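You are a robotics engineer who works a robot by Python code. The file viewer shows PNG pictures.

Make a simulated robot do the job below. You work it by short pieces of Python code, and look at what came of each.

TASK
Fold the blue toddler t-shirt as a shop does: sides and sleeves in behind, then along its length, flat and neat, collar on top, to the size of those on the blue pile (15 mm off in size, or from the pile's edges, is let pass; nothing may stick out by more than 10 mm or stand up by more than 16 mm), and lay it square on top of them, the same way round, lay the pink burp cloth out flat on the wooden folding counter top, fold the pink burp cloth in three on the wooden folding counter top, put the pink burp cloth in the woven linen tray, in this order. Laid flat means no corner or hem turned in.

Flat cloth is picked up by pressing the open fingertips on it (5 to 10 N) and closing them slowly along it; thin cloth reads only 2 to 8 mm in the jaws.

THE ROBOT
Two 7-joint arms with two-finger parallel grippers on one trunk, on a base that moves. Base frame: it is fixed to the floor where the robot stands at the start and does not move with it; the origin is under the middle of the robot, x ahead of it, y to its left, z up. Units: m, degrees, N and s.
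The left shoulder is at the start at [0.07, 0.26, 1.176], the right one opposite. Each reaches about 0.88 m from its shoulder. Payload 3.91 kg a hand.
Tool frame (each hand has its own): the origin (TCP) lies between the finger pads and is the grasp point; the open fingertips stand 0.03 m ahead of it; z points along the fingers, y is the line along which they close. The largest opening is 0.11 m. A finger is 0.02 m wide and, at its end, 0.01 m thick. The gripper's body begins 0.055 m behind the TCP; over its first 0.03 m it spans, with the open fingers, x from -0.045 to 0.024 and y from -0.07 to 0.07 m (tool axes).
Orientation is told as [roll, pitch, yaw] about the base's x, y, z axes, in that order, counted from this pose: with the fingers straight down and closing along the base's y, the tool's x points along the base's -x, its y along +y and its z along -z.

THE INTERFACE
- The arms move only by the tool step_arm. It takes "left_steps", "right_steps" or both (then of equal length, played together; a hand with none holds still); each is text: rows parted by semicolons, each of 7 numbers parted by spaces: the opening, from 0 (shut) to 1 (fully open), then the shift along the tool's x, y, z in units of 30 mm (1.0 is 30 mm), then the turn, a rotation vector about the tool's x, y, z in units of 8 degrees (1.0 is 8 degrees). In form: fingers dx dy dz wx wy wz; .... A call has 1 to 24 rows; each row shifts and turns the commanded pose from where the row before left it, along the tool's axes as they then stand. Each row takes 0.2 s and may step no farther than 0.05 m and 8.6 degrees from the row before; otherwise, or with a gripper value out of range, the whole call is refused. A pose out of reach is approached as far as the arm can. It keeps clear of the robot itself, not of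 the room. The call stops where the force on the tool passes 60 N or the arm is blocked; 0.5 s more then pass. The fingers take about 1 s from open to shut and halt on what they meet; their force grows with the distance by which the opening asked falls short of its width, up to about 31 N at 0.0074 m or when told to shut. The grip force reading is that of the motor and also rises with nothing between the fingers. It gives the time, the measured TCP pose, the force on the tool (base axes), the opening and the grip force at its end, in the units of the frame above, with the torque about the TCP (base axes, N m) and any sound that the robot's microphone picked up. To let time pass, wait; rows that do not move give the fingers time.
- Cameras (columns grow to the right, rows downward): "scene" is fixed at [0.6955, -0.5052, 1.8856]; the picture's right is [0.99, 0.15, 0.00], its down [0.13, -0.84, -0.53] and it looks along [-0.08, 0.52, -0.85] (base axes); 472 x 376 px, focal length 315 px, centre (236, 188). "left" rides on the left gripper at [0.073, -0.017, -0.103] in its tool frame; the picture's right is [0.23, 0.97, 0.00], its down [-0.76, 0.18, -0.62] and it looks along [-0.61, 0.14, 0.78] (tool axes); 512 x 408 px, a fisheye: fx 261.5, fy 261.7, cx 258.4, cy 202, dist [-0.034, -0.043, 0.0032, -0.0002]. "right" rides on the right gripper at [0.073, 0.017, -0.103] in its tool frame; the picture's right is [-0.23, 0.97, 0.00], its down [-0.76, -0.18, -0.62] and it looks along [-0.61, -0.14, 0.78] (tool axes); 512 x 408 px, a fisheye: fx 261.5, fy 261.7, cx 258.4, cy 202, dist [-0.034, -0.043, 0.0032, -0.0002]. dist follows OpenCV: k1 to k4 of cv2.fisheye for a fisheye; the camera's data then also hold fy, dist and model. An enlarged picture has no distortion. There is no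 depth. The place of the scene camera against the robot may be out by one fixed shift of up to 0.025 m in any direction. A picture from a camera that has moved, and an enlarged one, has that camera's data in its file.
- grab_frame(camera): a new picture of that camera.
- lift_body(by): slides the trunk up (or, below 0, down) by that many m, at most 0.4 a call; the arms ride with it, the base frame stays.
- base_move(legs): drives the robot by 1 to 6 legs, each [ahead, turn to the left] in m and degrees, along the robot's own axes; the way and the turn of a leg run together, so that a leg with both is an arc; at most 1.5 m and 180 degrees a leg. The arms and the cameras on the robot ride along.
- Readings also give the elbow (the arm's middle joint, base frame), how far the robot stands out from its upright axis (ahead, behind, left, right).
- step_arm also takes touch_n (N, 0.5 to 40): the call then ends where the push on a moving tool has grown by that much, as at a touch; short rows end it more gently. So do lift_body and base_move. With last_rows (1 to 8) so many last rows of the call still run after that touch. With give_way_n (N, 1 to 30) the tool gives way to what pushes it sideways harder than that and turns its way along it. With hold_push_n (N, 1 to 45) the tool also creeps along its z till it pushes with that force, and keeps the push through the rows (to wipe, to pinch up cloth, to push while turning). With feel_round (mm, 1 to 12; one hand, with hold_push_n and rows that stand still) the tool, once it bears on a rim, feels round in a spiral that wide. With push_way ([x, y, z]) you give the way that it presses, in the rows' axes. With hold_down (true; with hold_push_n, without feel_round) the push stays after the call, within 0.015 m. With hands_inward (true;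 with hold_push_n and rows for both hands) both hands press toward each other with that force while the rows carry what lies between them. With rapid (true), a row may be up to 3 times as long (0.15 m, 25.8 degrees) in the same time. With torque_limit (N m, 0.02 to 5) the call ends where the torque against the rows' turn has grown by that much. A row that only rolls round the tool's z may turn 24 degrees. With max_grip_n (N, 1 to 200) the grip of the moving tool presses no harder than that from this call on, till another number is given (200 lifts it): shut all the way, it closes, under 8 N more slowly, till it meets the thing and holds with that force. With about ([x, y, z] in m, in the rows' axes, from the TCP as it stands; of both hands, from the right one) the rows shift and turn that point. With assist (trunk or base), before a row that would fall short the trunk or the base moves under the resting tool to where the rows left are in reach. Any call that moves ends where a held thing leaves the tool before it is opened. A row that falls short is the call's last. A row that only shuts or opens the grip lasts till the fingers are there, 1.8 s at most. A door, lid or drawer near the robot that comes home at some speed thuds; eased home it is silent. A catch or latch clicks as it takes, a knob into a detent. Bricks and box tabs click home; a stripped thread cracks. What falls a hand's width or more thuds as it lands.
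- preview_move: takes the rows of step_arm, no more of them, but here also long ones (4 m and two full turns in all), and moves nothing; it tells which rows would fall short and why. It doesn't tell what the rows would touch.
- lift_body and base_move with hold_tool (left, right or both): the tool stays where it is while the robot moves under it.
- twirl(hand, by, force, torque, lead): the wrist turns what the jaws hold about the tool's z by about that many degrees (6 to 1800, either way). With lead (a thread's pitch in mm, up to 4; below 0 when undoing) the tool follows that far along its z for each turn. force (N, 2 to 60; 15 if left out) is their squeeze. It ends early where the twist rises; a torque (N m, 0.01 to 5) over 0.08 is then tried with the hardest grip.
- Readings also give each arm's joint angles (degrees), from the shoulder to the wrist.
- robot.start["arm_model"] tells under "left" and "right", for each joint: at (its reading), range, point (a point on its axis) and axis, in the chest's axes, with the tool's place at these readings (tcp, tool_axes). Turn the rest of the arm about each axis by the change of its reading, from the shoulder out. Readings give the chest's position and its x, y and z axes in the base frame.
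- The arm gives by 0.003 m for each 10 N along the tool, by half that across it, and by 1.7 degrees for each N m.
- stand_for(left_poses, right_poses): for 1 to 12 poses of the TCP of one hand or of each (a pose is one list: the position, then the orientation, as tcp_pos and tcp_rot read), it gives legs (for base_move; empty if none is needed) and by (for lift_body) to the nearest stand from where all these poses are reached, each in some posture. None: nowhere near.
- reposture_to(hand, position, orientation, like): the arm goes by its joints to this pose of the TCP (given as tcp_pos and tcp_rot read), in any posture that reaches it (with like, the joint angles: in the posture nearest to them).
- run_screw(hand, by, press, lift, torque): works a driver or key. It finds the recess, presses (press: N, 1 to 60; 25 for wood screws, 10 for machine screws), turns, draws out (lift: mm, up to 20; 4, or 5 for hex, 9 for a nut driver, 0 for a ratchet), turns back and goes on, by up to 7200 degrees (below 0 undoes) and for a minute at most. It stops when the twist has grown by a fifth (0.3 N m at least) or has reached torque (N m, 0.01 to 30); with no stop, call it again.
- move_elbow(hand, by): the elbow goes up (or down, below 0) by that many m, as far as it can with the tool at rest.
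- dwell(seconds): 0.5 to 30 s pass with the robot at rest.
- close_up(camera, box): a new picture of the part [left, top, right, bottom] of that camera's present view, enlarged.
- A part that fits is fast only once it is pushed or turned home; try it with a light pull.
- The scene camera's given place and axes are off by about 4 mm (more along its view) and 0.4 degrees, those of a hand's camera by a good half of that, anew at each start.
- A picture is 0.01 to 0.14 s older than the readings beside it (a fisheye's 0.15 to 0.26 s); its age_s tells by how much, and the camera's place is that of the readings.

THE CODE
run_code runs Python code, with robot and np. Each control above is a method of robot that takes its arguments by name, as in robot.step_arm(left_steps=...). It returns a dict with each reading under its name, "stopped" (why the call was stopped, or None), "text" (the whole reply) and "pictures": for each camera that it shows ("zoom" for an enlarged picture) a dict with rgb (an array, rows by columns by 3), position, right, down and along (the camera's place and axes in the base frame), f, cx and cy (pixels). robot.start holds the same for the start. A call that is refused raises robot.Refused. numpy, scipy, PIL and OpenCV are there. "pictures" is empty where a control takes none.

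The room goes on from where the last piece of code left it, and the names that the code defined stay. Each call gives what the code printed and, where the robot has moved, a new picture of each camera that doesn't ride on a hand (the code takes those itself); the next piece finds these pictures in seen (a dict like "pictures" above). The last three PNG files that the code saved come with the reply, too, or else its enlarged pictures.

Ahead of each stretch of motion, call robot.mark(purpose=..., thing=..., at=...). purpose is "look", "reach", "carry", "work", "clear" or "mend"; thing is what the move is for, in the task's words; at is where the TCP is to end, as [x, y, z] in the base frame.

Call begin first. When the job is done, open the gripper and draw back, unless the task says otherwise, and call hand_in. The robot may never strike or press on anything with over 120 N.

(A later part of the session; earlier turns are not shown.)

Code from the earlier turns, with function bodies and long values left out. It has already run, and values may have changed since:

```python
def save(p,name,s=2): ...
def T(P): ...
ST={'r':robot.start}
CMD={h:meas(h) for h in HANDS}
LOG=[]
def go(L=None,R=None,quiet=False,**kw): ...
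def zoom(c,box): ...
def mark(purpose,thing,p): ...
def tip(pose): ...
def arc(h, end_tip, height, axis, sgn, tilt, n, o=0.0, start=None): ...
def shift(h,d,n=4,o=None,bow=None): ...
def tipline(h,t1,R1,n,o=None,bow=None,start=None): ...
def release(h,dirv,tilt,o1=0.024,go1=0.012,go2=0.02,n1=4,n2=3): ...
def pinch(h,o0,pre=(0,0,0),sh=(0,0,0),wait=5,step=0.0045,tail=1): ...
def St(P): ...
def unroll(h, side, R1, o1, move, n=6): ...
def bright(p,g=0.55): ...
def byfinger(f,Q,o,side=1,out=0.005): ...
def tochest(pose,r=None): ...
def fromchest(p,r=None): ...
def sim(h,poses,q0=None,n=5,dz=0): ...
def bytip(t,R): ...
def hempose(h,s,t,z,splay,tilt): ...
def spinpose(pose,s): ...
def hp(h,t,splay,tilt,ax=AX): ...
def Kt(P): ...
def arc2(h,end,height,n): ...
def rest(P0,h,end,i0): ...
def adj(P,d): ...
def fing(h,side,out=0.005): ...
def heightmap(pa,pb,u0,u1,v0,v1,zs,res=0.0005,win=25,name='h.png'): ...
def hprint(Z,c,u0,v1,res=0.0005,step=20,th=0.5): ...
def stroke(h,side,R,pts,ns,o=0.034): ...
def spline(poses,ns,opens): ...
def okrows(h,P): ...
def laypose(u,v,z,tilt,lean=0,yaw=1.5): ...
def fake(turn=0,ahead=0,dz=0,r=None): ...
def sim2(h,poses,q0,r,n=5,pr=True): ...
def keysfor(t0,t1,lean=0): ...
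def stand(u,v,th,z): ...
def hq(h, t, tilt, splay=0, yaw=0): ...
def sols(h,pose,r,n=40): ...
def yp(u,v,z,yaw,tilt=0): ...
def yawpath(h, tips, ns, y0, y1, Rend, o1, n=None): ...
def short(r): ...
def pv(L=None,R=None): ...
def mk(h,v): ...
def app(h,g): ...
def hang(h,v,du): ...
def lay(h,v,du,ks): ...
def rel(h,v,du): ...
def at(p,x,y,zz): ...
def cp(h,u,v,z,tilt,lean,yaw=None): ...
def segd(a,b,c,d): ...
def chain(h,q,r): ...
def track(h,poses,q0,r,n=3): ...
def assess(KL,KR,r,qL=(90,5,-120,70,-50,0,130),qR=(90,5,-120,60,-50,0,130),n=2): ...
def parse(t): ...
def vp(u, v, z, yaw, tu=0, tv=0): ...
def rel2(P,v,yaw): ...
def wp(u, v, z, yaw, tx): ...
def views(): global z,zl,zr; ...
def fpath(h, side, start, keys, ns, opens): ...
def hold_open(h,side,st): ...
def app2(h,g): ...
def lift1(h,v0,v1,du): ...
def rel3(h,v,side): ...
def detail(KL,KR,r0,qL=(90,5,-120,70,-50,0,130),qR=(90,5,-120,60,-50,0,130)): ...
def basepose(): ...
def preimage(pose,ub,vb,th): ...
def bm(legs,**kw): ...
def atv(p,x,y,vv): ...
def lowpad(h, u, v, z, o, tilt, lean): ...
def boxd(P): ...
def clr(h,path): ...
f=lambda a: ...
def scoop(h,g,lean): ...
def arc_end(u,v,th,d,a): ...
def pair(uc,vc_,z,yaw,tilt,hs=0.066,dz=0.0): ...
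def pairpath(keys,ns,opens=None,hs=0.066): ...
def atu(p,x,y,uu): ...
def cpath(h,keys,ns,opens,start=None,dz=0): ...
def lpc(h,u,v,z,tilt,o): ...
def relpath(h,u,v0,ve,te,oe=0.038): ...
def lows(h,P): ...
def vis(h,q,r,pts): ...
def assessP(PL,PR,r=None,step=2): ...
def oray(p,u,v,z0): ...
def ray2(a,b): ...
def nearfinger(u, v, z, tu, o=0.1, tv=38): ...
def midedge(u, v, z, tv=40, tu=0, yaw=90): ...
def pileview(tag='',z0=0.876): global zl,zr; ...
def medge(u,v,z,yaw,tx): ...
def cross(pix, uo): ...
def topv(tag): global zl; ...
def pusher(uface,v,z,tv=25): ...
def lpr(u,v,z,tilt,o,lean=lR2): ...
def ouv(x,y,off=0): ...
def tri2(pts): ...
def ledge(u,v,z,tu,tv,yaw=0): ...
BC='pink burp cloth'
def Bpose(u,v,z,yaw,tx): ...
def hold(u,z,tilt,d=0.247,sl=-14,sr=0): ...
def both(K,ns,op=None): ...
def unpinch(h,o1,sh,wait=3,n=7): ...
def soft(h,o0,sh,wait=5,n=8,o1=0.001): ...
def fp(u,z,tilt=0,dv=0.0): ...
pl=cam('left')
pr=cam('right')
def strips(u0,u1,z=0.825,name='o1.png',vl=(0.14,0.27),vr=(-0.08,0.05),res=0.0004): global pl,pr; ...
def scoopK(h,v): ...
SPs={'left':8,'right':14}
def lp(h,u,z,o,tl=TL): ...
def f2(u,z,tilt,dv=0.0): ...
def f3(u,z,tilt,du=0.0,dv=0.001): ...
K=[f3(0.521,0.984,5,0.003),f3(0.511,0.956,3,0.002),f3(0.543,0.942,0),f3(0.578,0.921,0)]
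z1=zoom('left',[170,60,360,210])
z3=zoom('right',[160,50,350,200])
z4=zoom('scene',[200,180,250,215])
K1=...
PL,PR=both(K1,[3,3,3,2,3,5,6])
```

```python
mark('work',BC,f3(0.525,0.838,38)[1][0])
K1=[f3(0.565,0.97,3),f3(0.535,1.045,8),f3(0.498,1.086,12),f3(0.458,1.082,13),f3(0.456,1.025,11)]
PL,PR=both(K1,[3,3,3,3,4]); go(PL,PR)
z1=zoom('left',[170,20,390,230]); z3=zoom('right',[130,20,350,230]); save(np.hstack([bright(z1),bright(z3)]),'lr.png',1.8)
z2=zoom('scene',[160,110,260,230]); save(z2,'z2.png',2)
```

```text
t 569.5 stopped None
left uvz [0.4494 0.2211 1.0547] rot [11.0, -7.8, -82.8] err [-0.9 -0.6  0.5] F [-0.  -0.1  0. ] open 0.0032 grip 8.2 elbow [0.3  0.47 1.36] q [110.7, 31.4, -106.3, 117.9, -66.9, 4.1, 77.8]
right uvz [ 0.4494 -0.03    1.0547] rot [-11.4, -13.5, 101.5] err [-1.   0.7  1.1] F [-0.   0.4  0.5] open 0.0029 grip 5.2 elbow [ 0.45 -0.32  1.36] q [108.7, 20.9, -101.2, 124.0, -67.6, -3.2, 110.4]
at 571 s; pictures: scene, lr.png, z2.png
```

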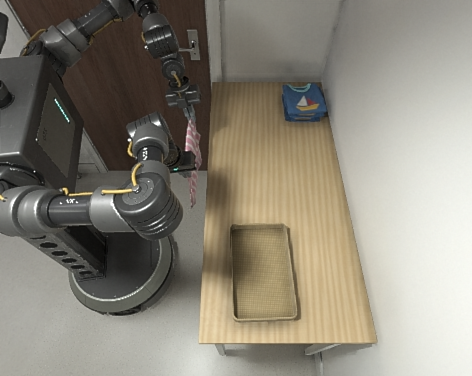

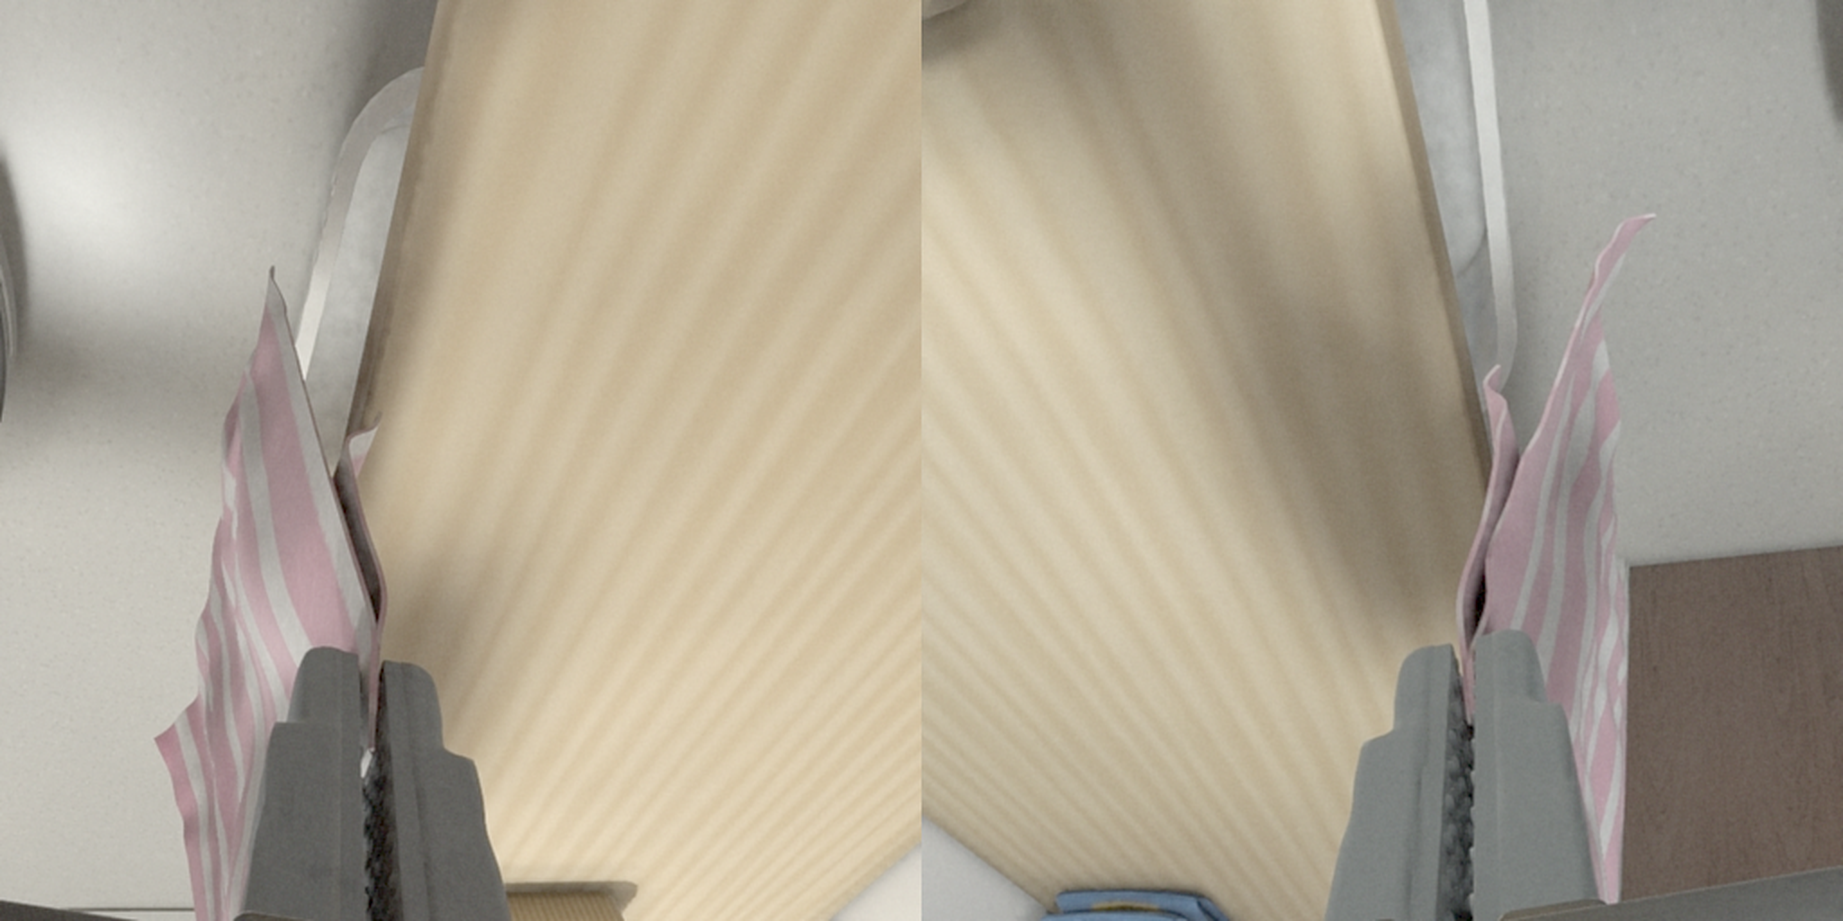

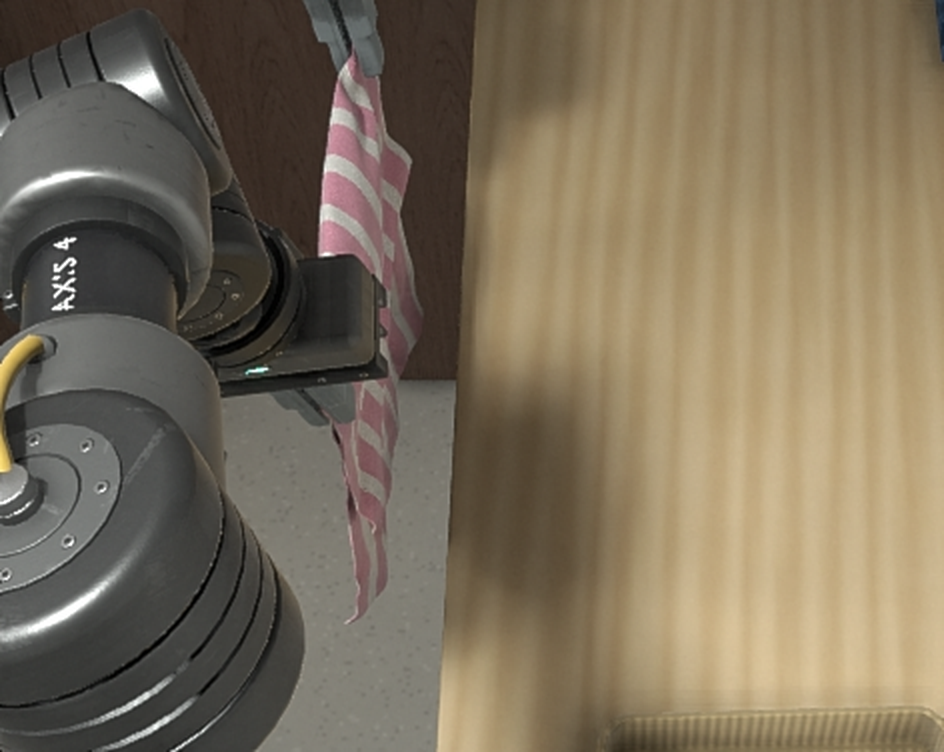

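```python
K1=[f3(0.49,0.997,10),f3(0.57,0.972,8),f3(0.652,0.962,9)]
PL,PR=both(K1,[3,5,6]); go(PL,PR)
o=strips(0.46,0.72,z=0.822)
z1=zoom('left',[110,50,340,230]); z3=zoom('right',[180,40,410,220]); save(np.hstack([bright(z1),bright(z3)]),'lr.png',1.8)
z2=zoom('scene',[190,130,270,220]); save(z2,'z2.png',2)
```

```text
t 573.9 stopped None
left uvz [0.6454 0.2212 0.9929] rot [9.0, -8.0, -82.7] err [-1.9 -0.5  1.6] F [-0.5  0.1  0. ] open 0.0032 grip 8.3 elbow [0.38 0.33 1.3 ] q [99.7, 8.6, -117.1, 55.0, -61.0, 22.7, 43.1]
right uvz [ 0.6463 -0.0303  0.9919] rot [-9.3, -13.8, 100.7] err [-1.2  0.4  1.1] F [-0.1  0.5  0.5] open 0.0029 grip 4.9 elbow [ 0.46 -0.28  1.29] q [98.7, 15.2, -108.9, 72.9, -59.8, 9.8, 68.7]
at 575 s; pictures: scene, o1.png, lr.png, z2.png
```

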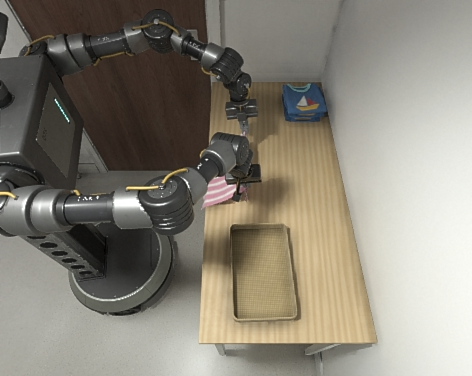

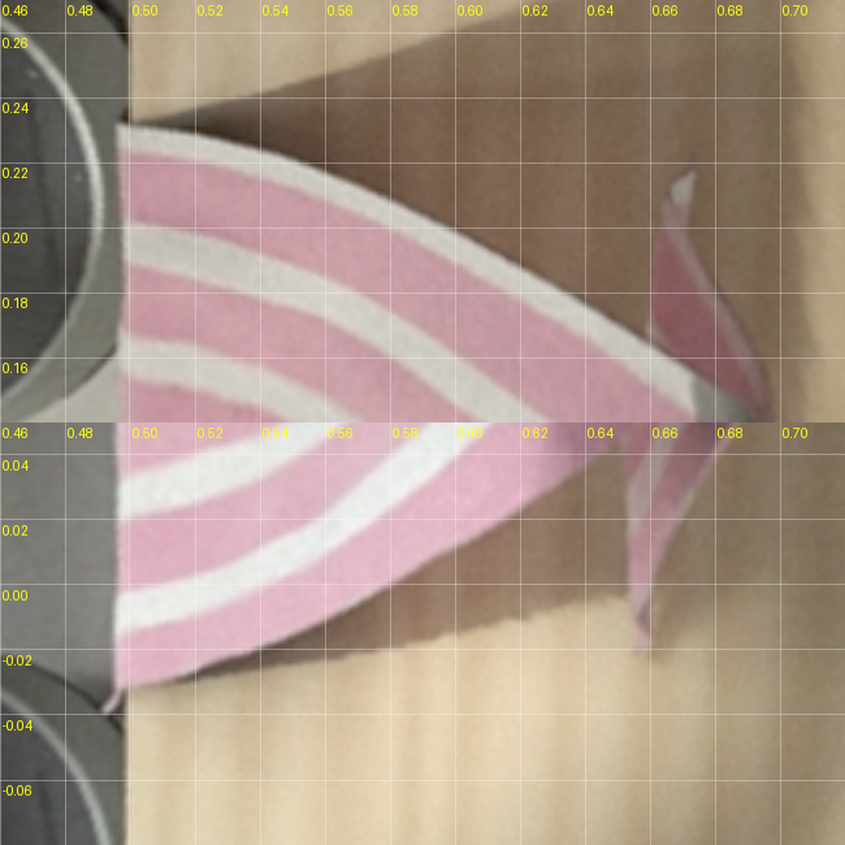

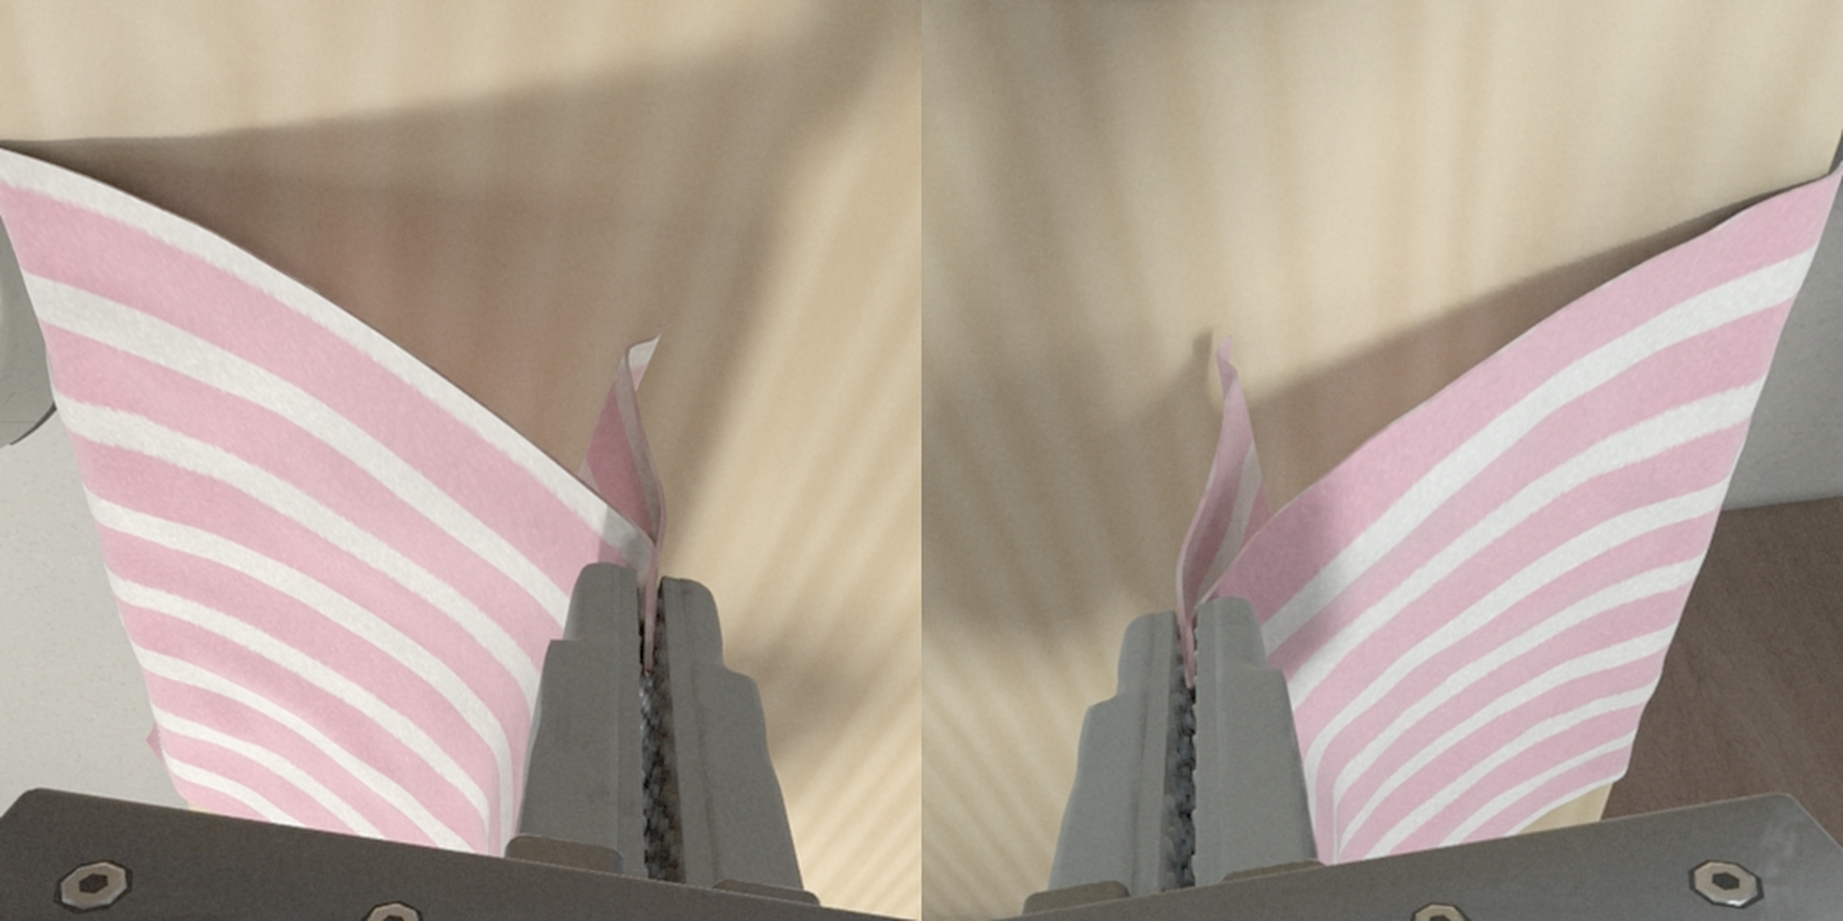

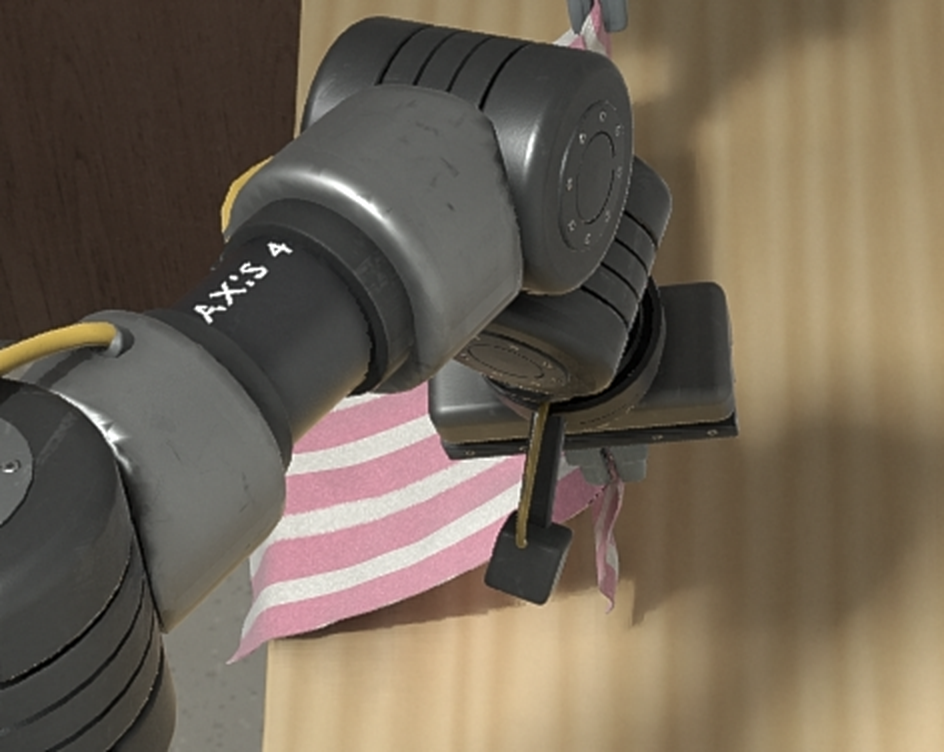

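```python
K1=[f3(0.685,0.965,15)]
PL,PR=both(K1,[5]); print(pv(PL,PR)); go(PL,PR)
o=strips(0.46,0.74,z=0.822)
save(np.hstack([bright(pl),bright(pr)]),'lr.png',1.6)
z2=zoom('scene',[190,130,270,220]); save(z2,'z2.png',2)
```

```text
OK
t 576.1 stopped None
left uvz [0.6755 0.2214 0.9948] rot [14.9, -7.9, -83.6] err [-1.8 -0.3  1.1] F [-0.1 -0.1  0.2] open 0.0032 grip 8.3 elbow [0.38 0.33 1.29] q [98.7, 7.7, -117.2, 51.3, -56.8, 19.8, 41.6]
right uvz [ 0.6766 -0.0309  0.9938] rot [-15.3, -13.5, 102.1] err [-0.8 -0.1  0.7] F [0.1 0.6 0.5] open 0.0029 grip 5.6 elbow [ 0.46 -0.27  1.29] q [99.0, 14.3, -111.5, 70.0, -55.7, 6.9, 66.5]
at 577 s; pictures: scene, o1.png, lr.png, z2.png
```

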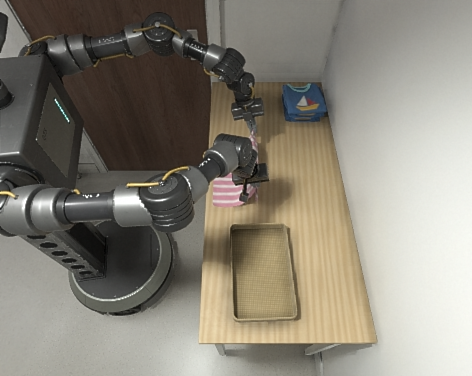

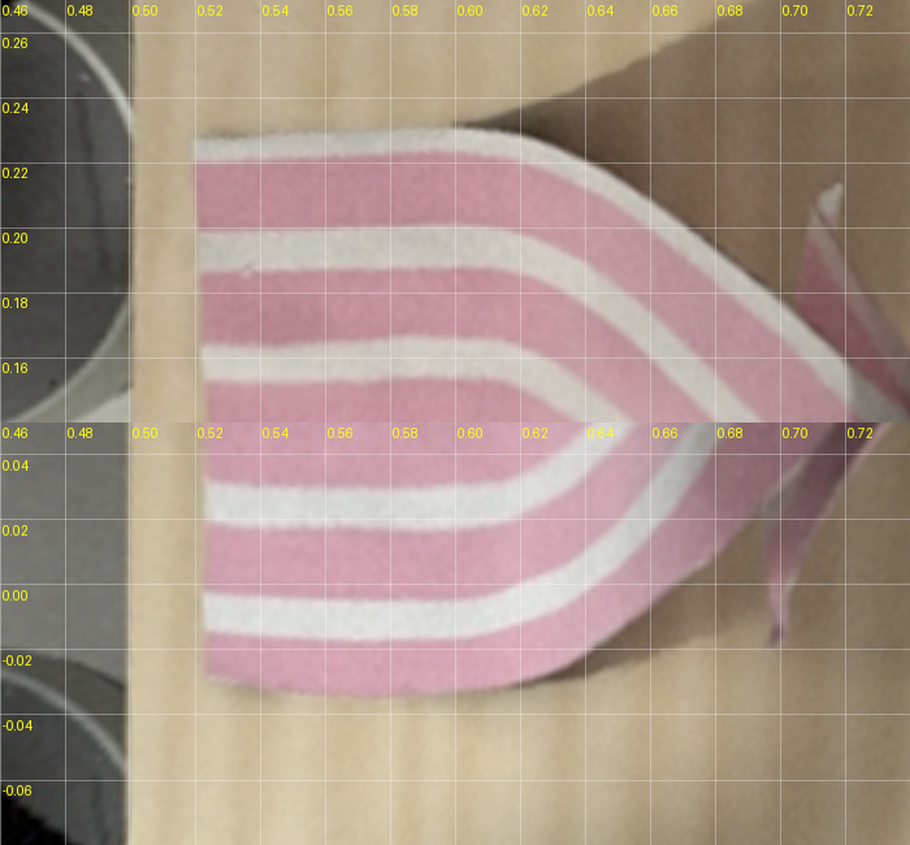

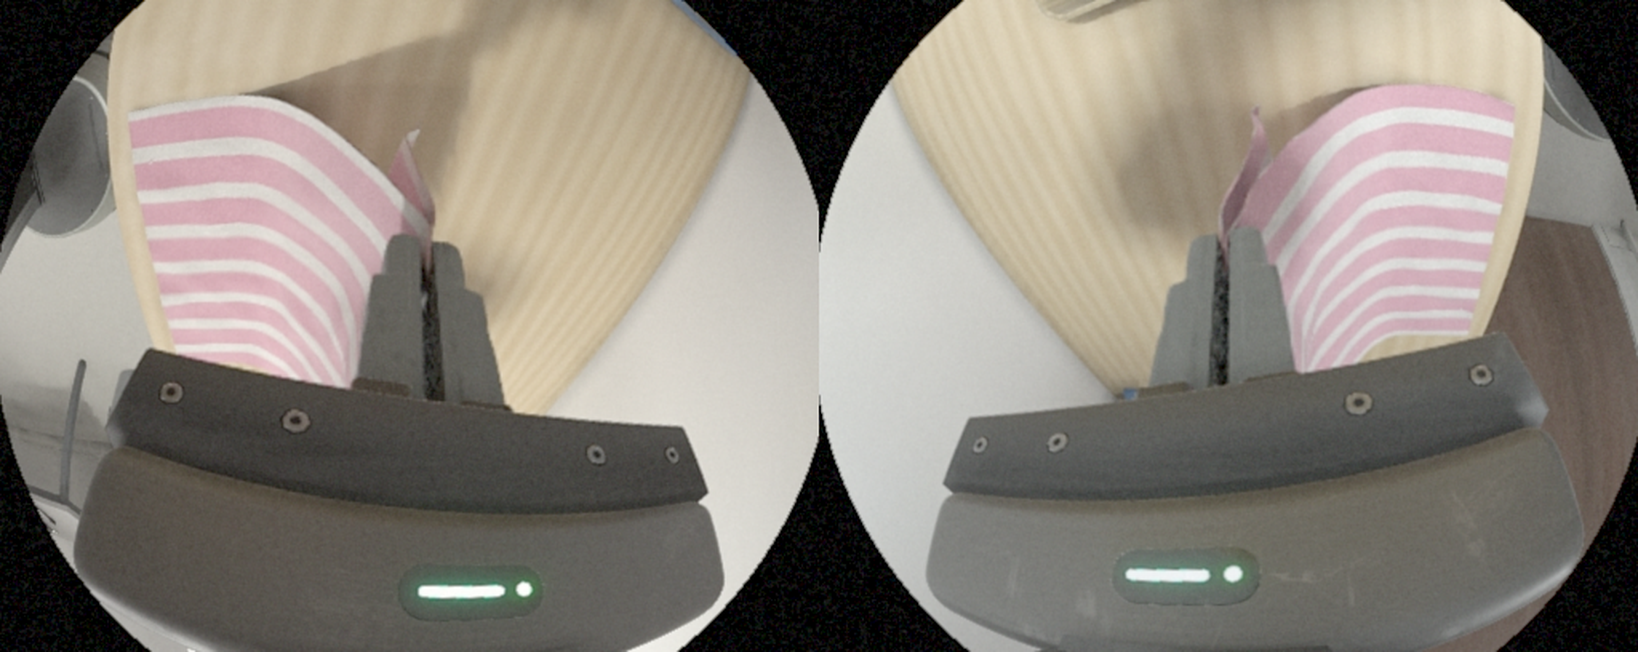

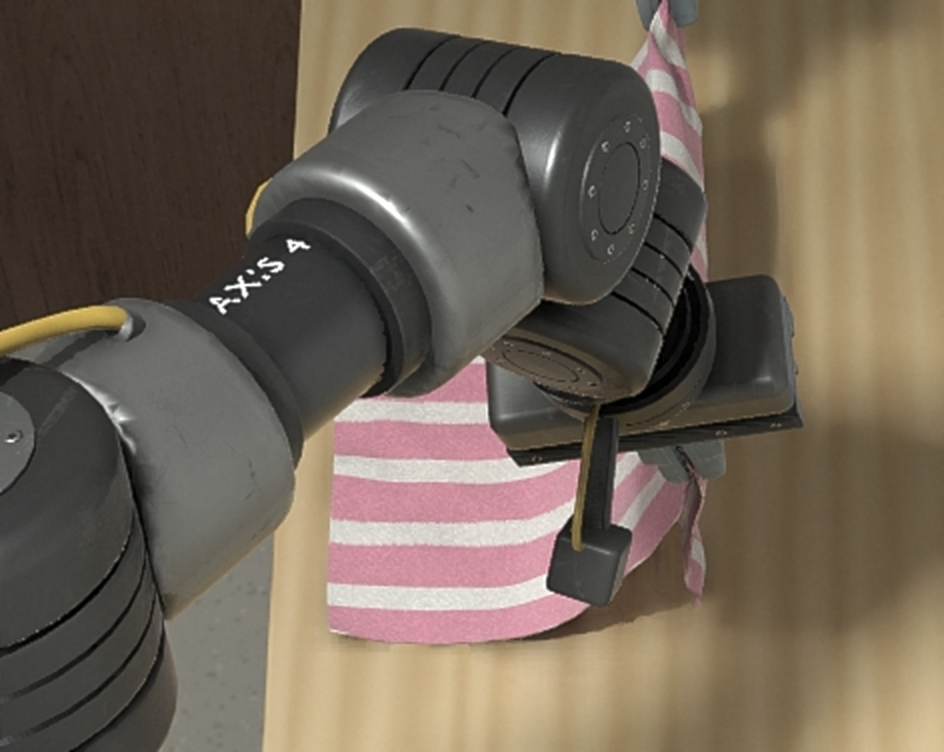

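```python
K=[f3(0.668,0.948,15),f3(0.63,0.93,18),f3(0.59,0.897,24),f3(0.558,0.862,32,0.001),f3(0.5415,0.837,38,0.0015)]
PL,PR=both(K,[2,3,3,3,4]); print(okrows('left',PL)); assessP(PL,PR); print(lows('left',PL)[-1],lows('right',PR)[-1])
go(PL,PR)
o=strips(0.48,0.72,z=0.825)
z1=zoom('left',[200,70,480,270]); z3=zoom('right',[40,70,320,270]); save(np.hstack([bright(z1),bright(z3)]),'lr.png',1.8)
z2=zoom('scene',[190,140,270,220]); save(z2,'z2.png',2)
```

```text
(np.float64(0.019), np.float64(2.67))
{'eL': 0.0, 'eR': 0.0, 'mL': 27.0, 'mR': 28.0, 'd': 0.188, 'wall': 0.144} end q [  78.   34. -108.  106.  -37.  -41.   43.] [  80.   20. -112.  109.  -51.  -53.   80.] elbows [0.3  0.48 1.17] [ 0.46 -0.31  1.17]
[0.435 0.253 0.858 0.533 0.227 0.83 ] [ 0.441 -0.067  0.854  0.537 -0.033  0.829]
t 580.2 stopped None
left uvz [0.5194 0.2214 0.8614] rot [38.2, -6.2, -86.2] err [-2.3 -0.3  1. ] F [0.  0.1 1.1] open 0.0032 grip 8.6 elbow [0.31 0.47 1.19] q [83.7, 31.9, -117.7, 107.8, -30.7, -42.3, 47.2]
right uvz [ 0.5238 -0.0303  0.8612] rot [-38.7, -11.0, 107.2] err [-1.3  0.5  1.3] F [0.  0.2 0.8] open 0.0029 grip 5.9 elbow [ 0.46 -0.3   1.19] q [84.6, 17.3, -118.9, 110.1, -48.7, -53.5, 86.0]
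at 580 s; pictures: scene, o1.png, lr.png, z2.png
```

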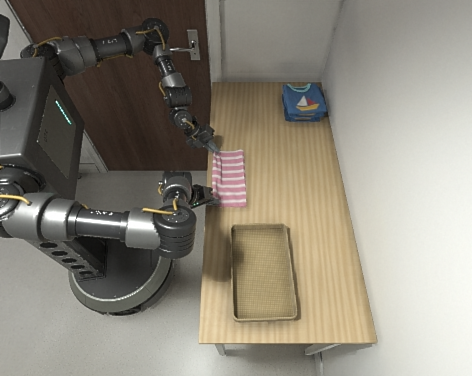

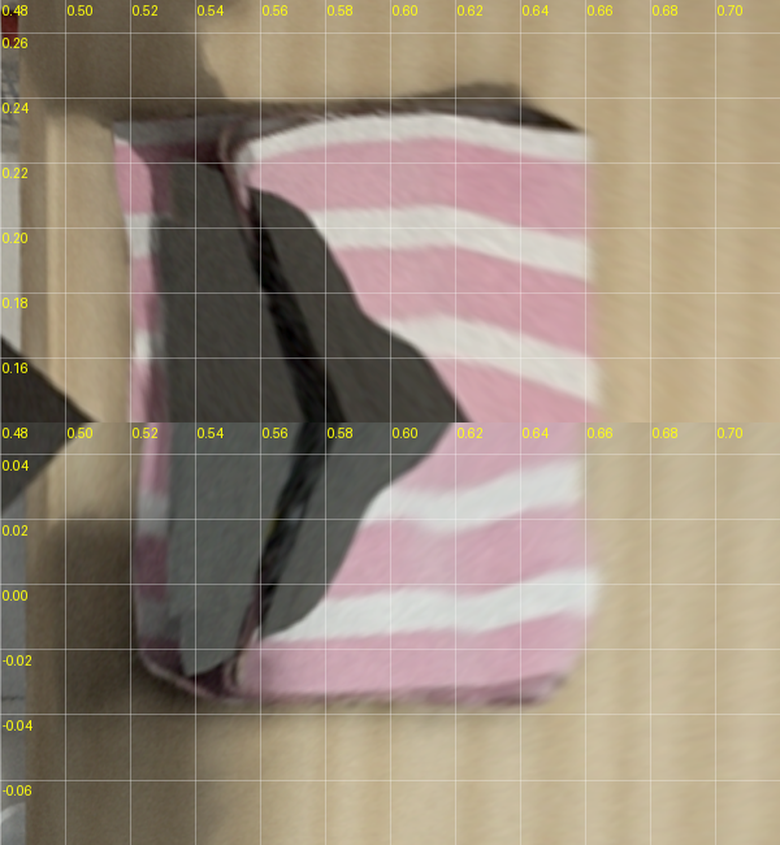

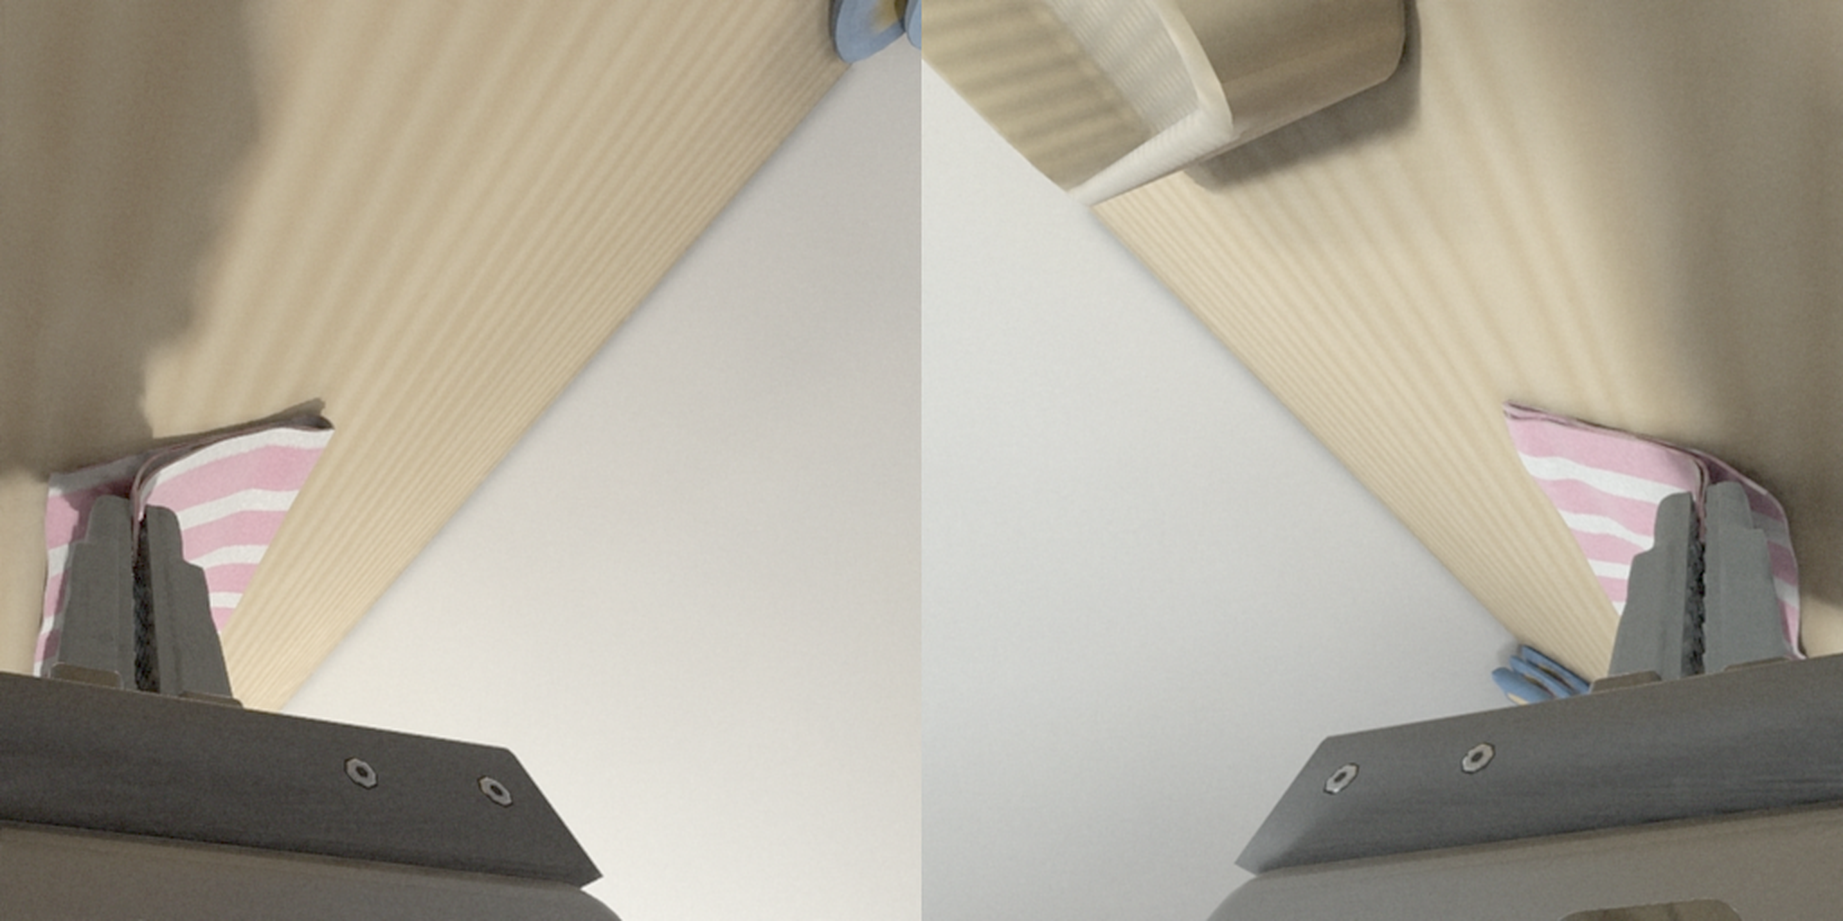

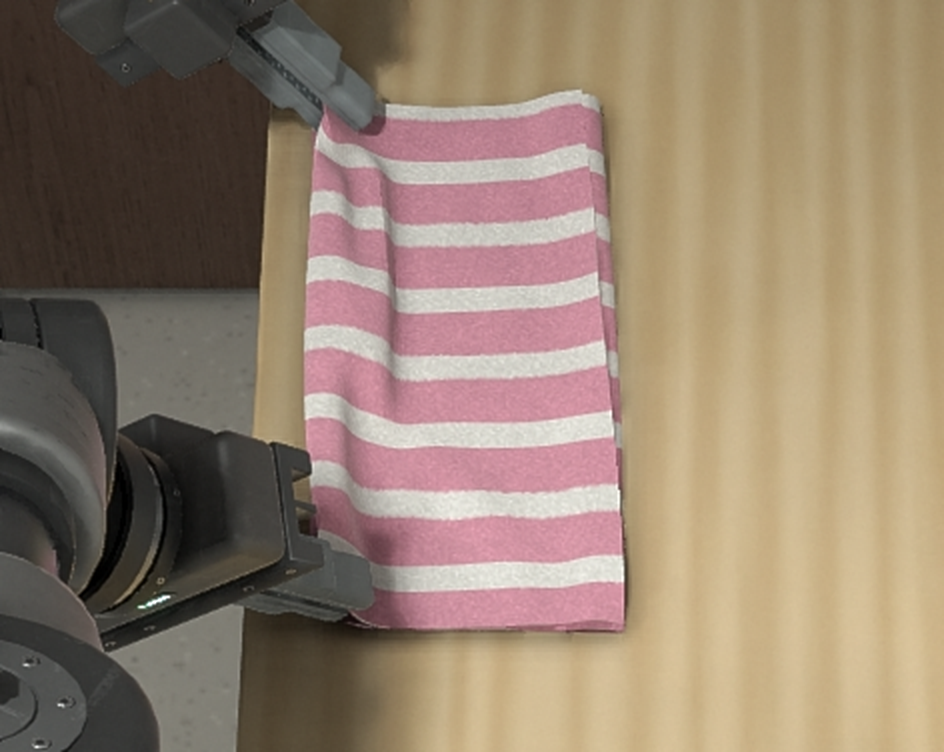

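```python
z3=zoom('right',[235,150,325,250]); save(bright(z3),'z3.png',2)
z1=zoom('left',[195,160,285,250]); save(bright(z1),'z1.png',2)
z2=zoom('scene',[206,192,230,212]); save(z2,'z2.png',2)
```

```text
at 580 s; pictures: z3.png, z1.png, z2.png
```

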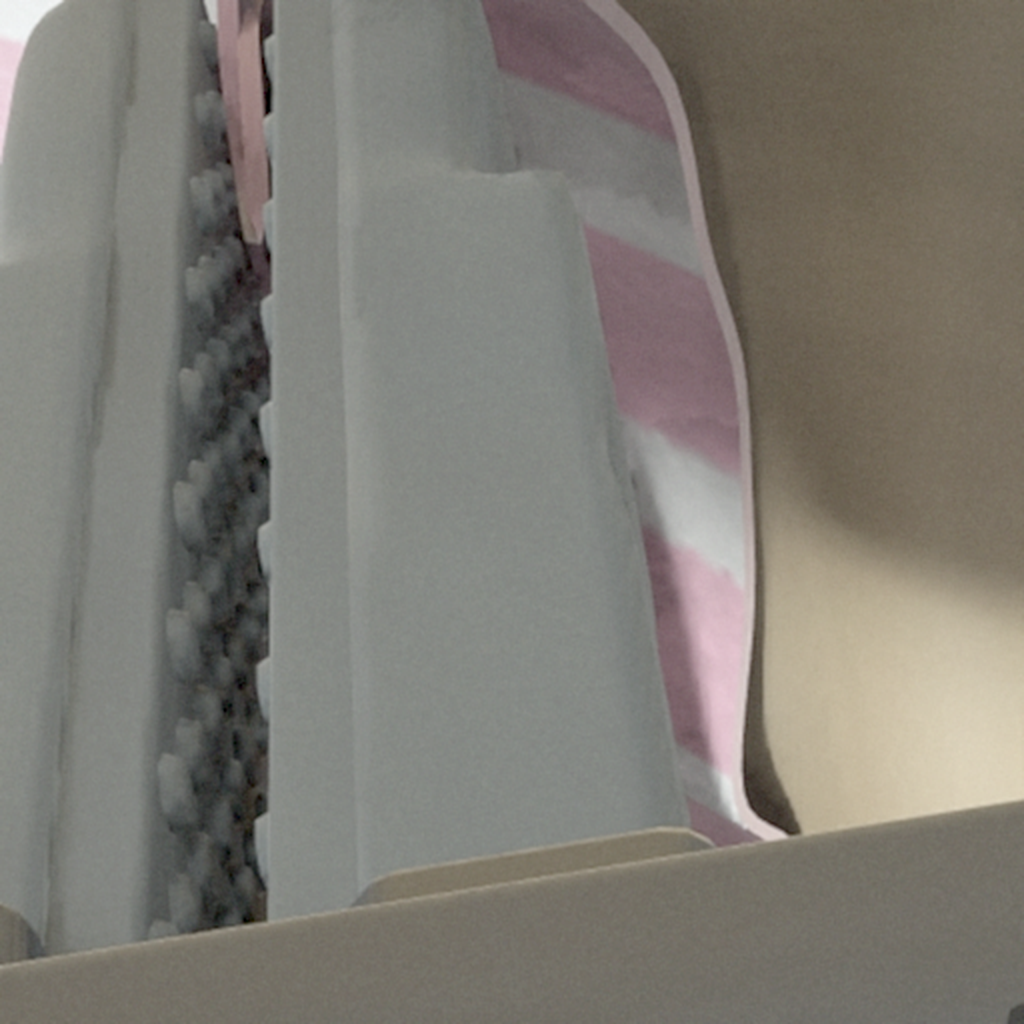

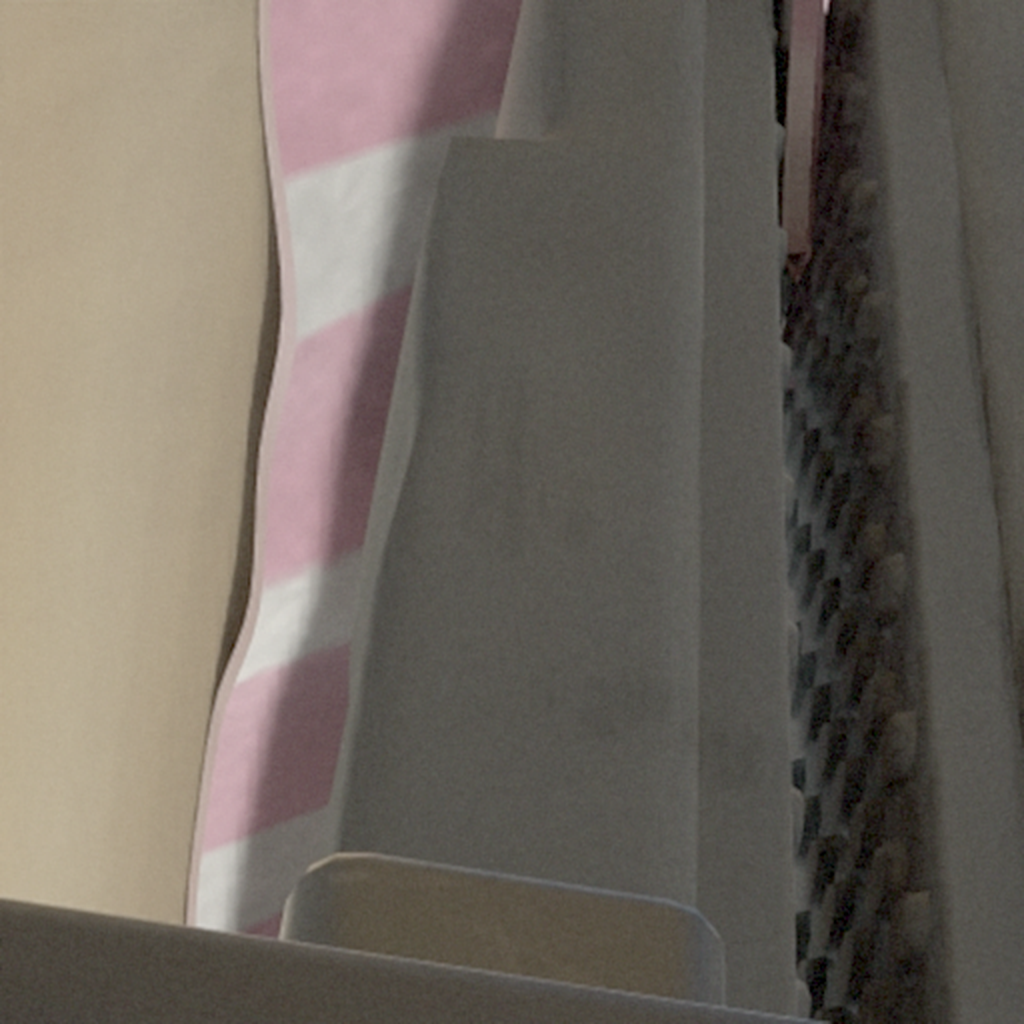

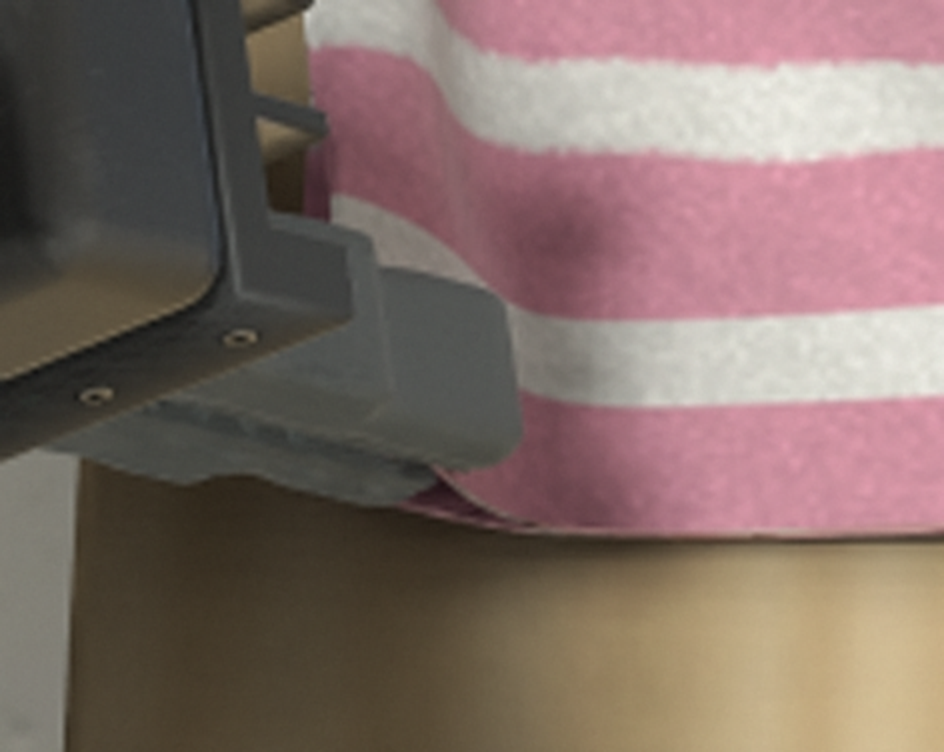

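```python
P={}
for h,du in(('left',-0.0015),('right',0.0015)):
    v=T(tip(CMD[h]))[1]; g=lambda u,z,o,tl=38:lowpad(h,u+du,v,z,o,tl,SPs[h])
    K=[CMD[h],g(0.5405,0.836,0.022),g(0.522,0.8355,0.03),g(0.497,0.838,0.03),hq(h,(0.50,v,0.885),26,SPs[h])]
    P[h]=spline(K,[3,3,3,4],[0.0,0.022,0.03,0.03,0.025])
print(lows('right',P['right'])[:,3:].T)
mark('clear',BC,P['right'][-1][0]); go(P['left'],P['right'])
r=robot.dwell(seconds=1.5); ST['r']=r; LOG.append(r['text'])
o=strips(0.48,0.72,z=0.826)
z1=zoom('left',[220,70,460,250]); z3=zoom('right',[60,70,300,250]); save(np.hstack([bright(z1),bright(z3)]),'lr.png',1.8)
z2=zoom('scene',[195,142,265,215]); save(z2,'z2.png',2)
```

```text
[[ 0.535  0.536  0.536  0.532  0.524  0.517  0.508  0.498  0.492  0.488
   0.485  0.483  0.481]
 [-0.033 -0.033 -0.033 -0.033 -0.033 -0.033 -0.033 -0.033 -0.033 -0.033
  -0.033 -0.033 -0.033]
 [ 0.828  0.828  0.828  0.828  0.827  0.827  0.828  0.829  0.83   0.837
   0.85   0.864  0.873]]
t 583.5 stopped None
left uvz [0.4858 0.2215 0.9134] rot [26.1, -7.0, -84.9] err [-1.2 -0.2  1.7] F [-0.   0.4  0.5] open 0.0245 grip 0.1 elbow [0.32 0.47 1.25] q [93.4, 31.1, -114.8, 114.0, -50.6, -28.1, 65.5]
right uvz [ 0.4865 -0.031   0.9125] rot [-26.7, -12.7, 104.8] err [-0.7 -0.2  1.3] F [-0.1  0.5  0.5] open 0.026 grip 0.1 elbow [ 0.47 -0.3   1.24] q [91.6, 17.9, -112.8, 118.1, -61.5, -37.3, 100.4]
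at 585 s; pictures: scene, o1.png, lr.png, z2.png
```

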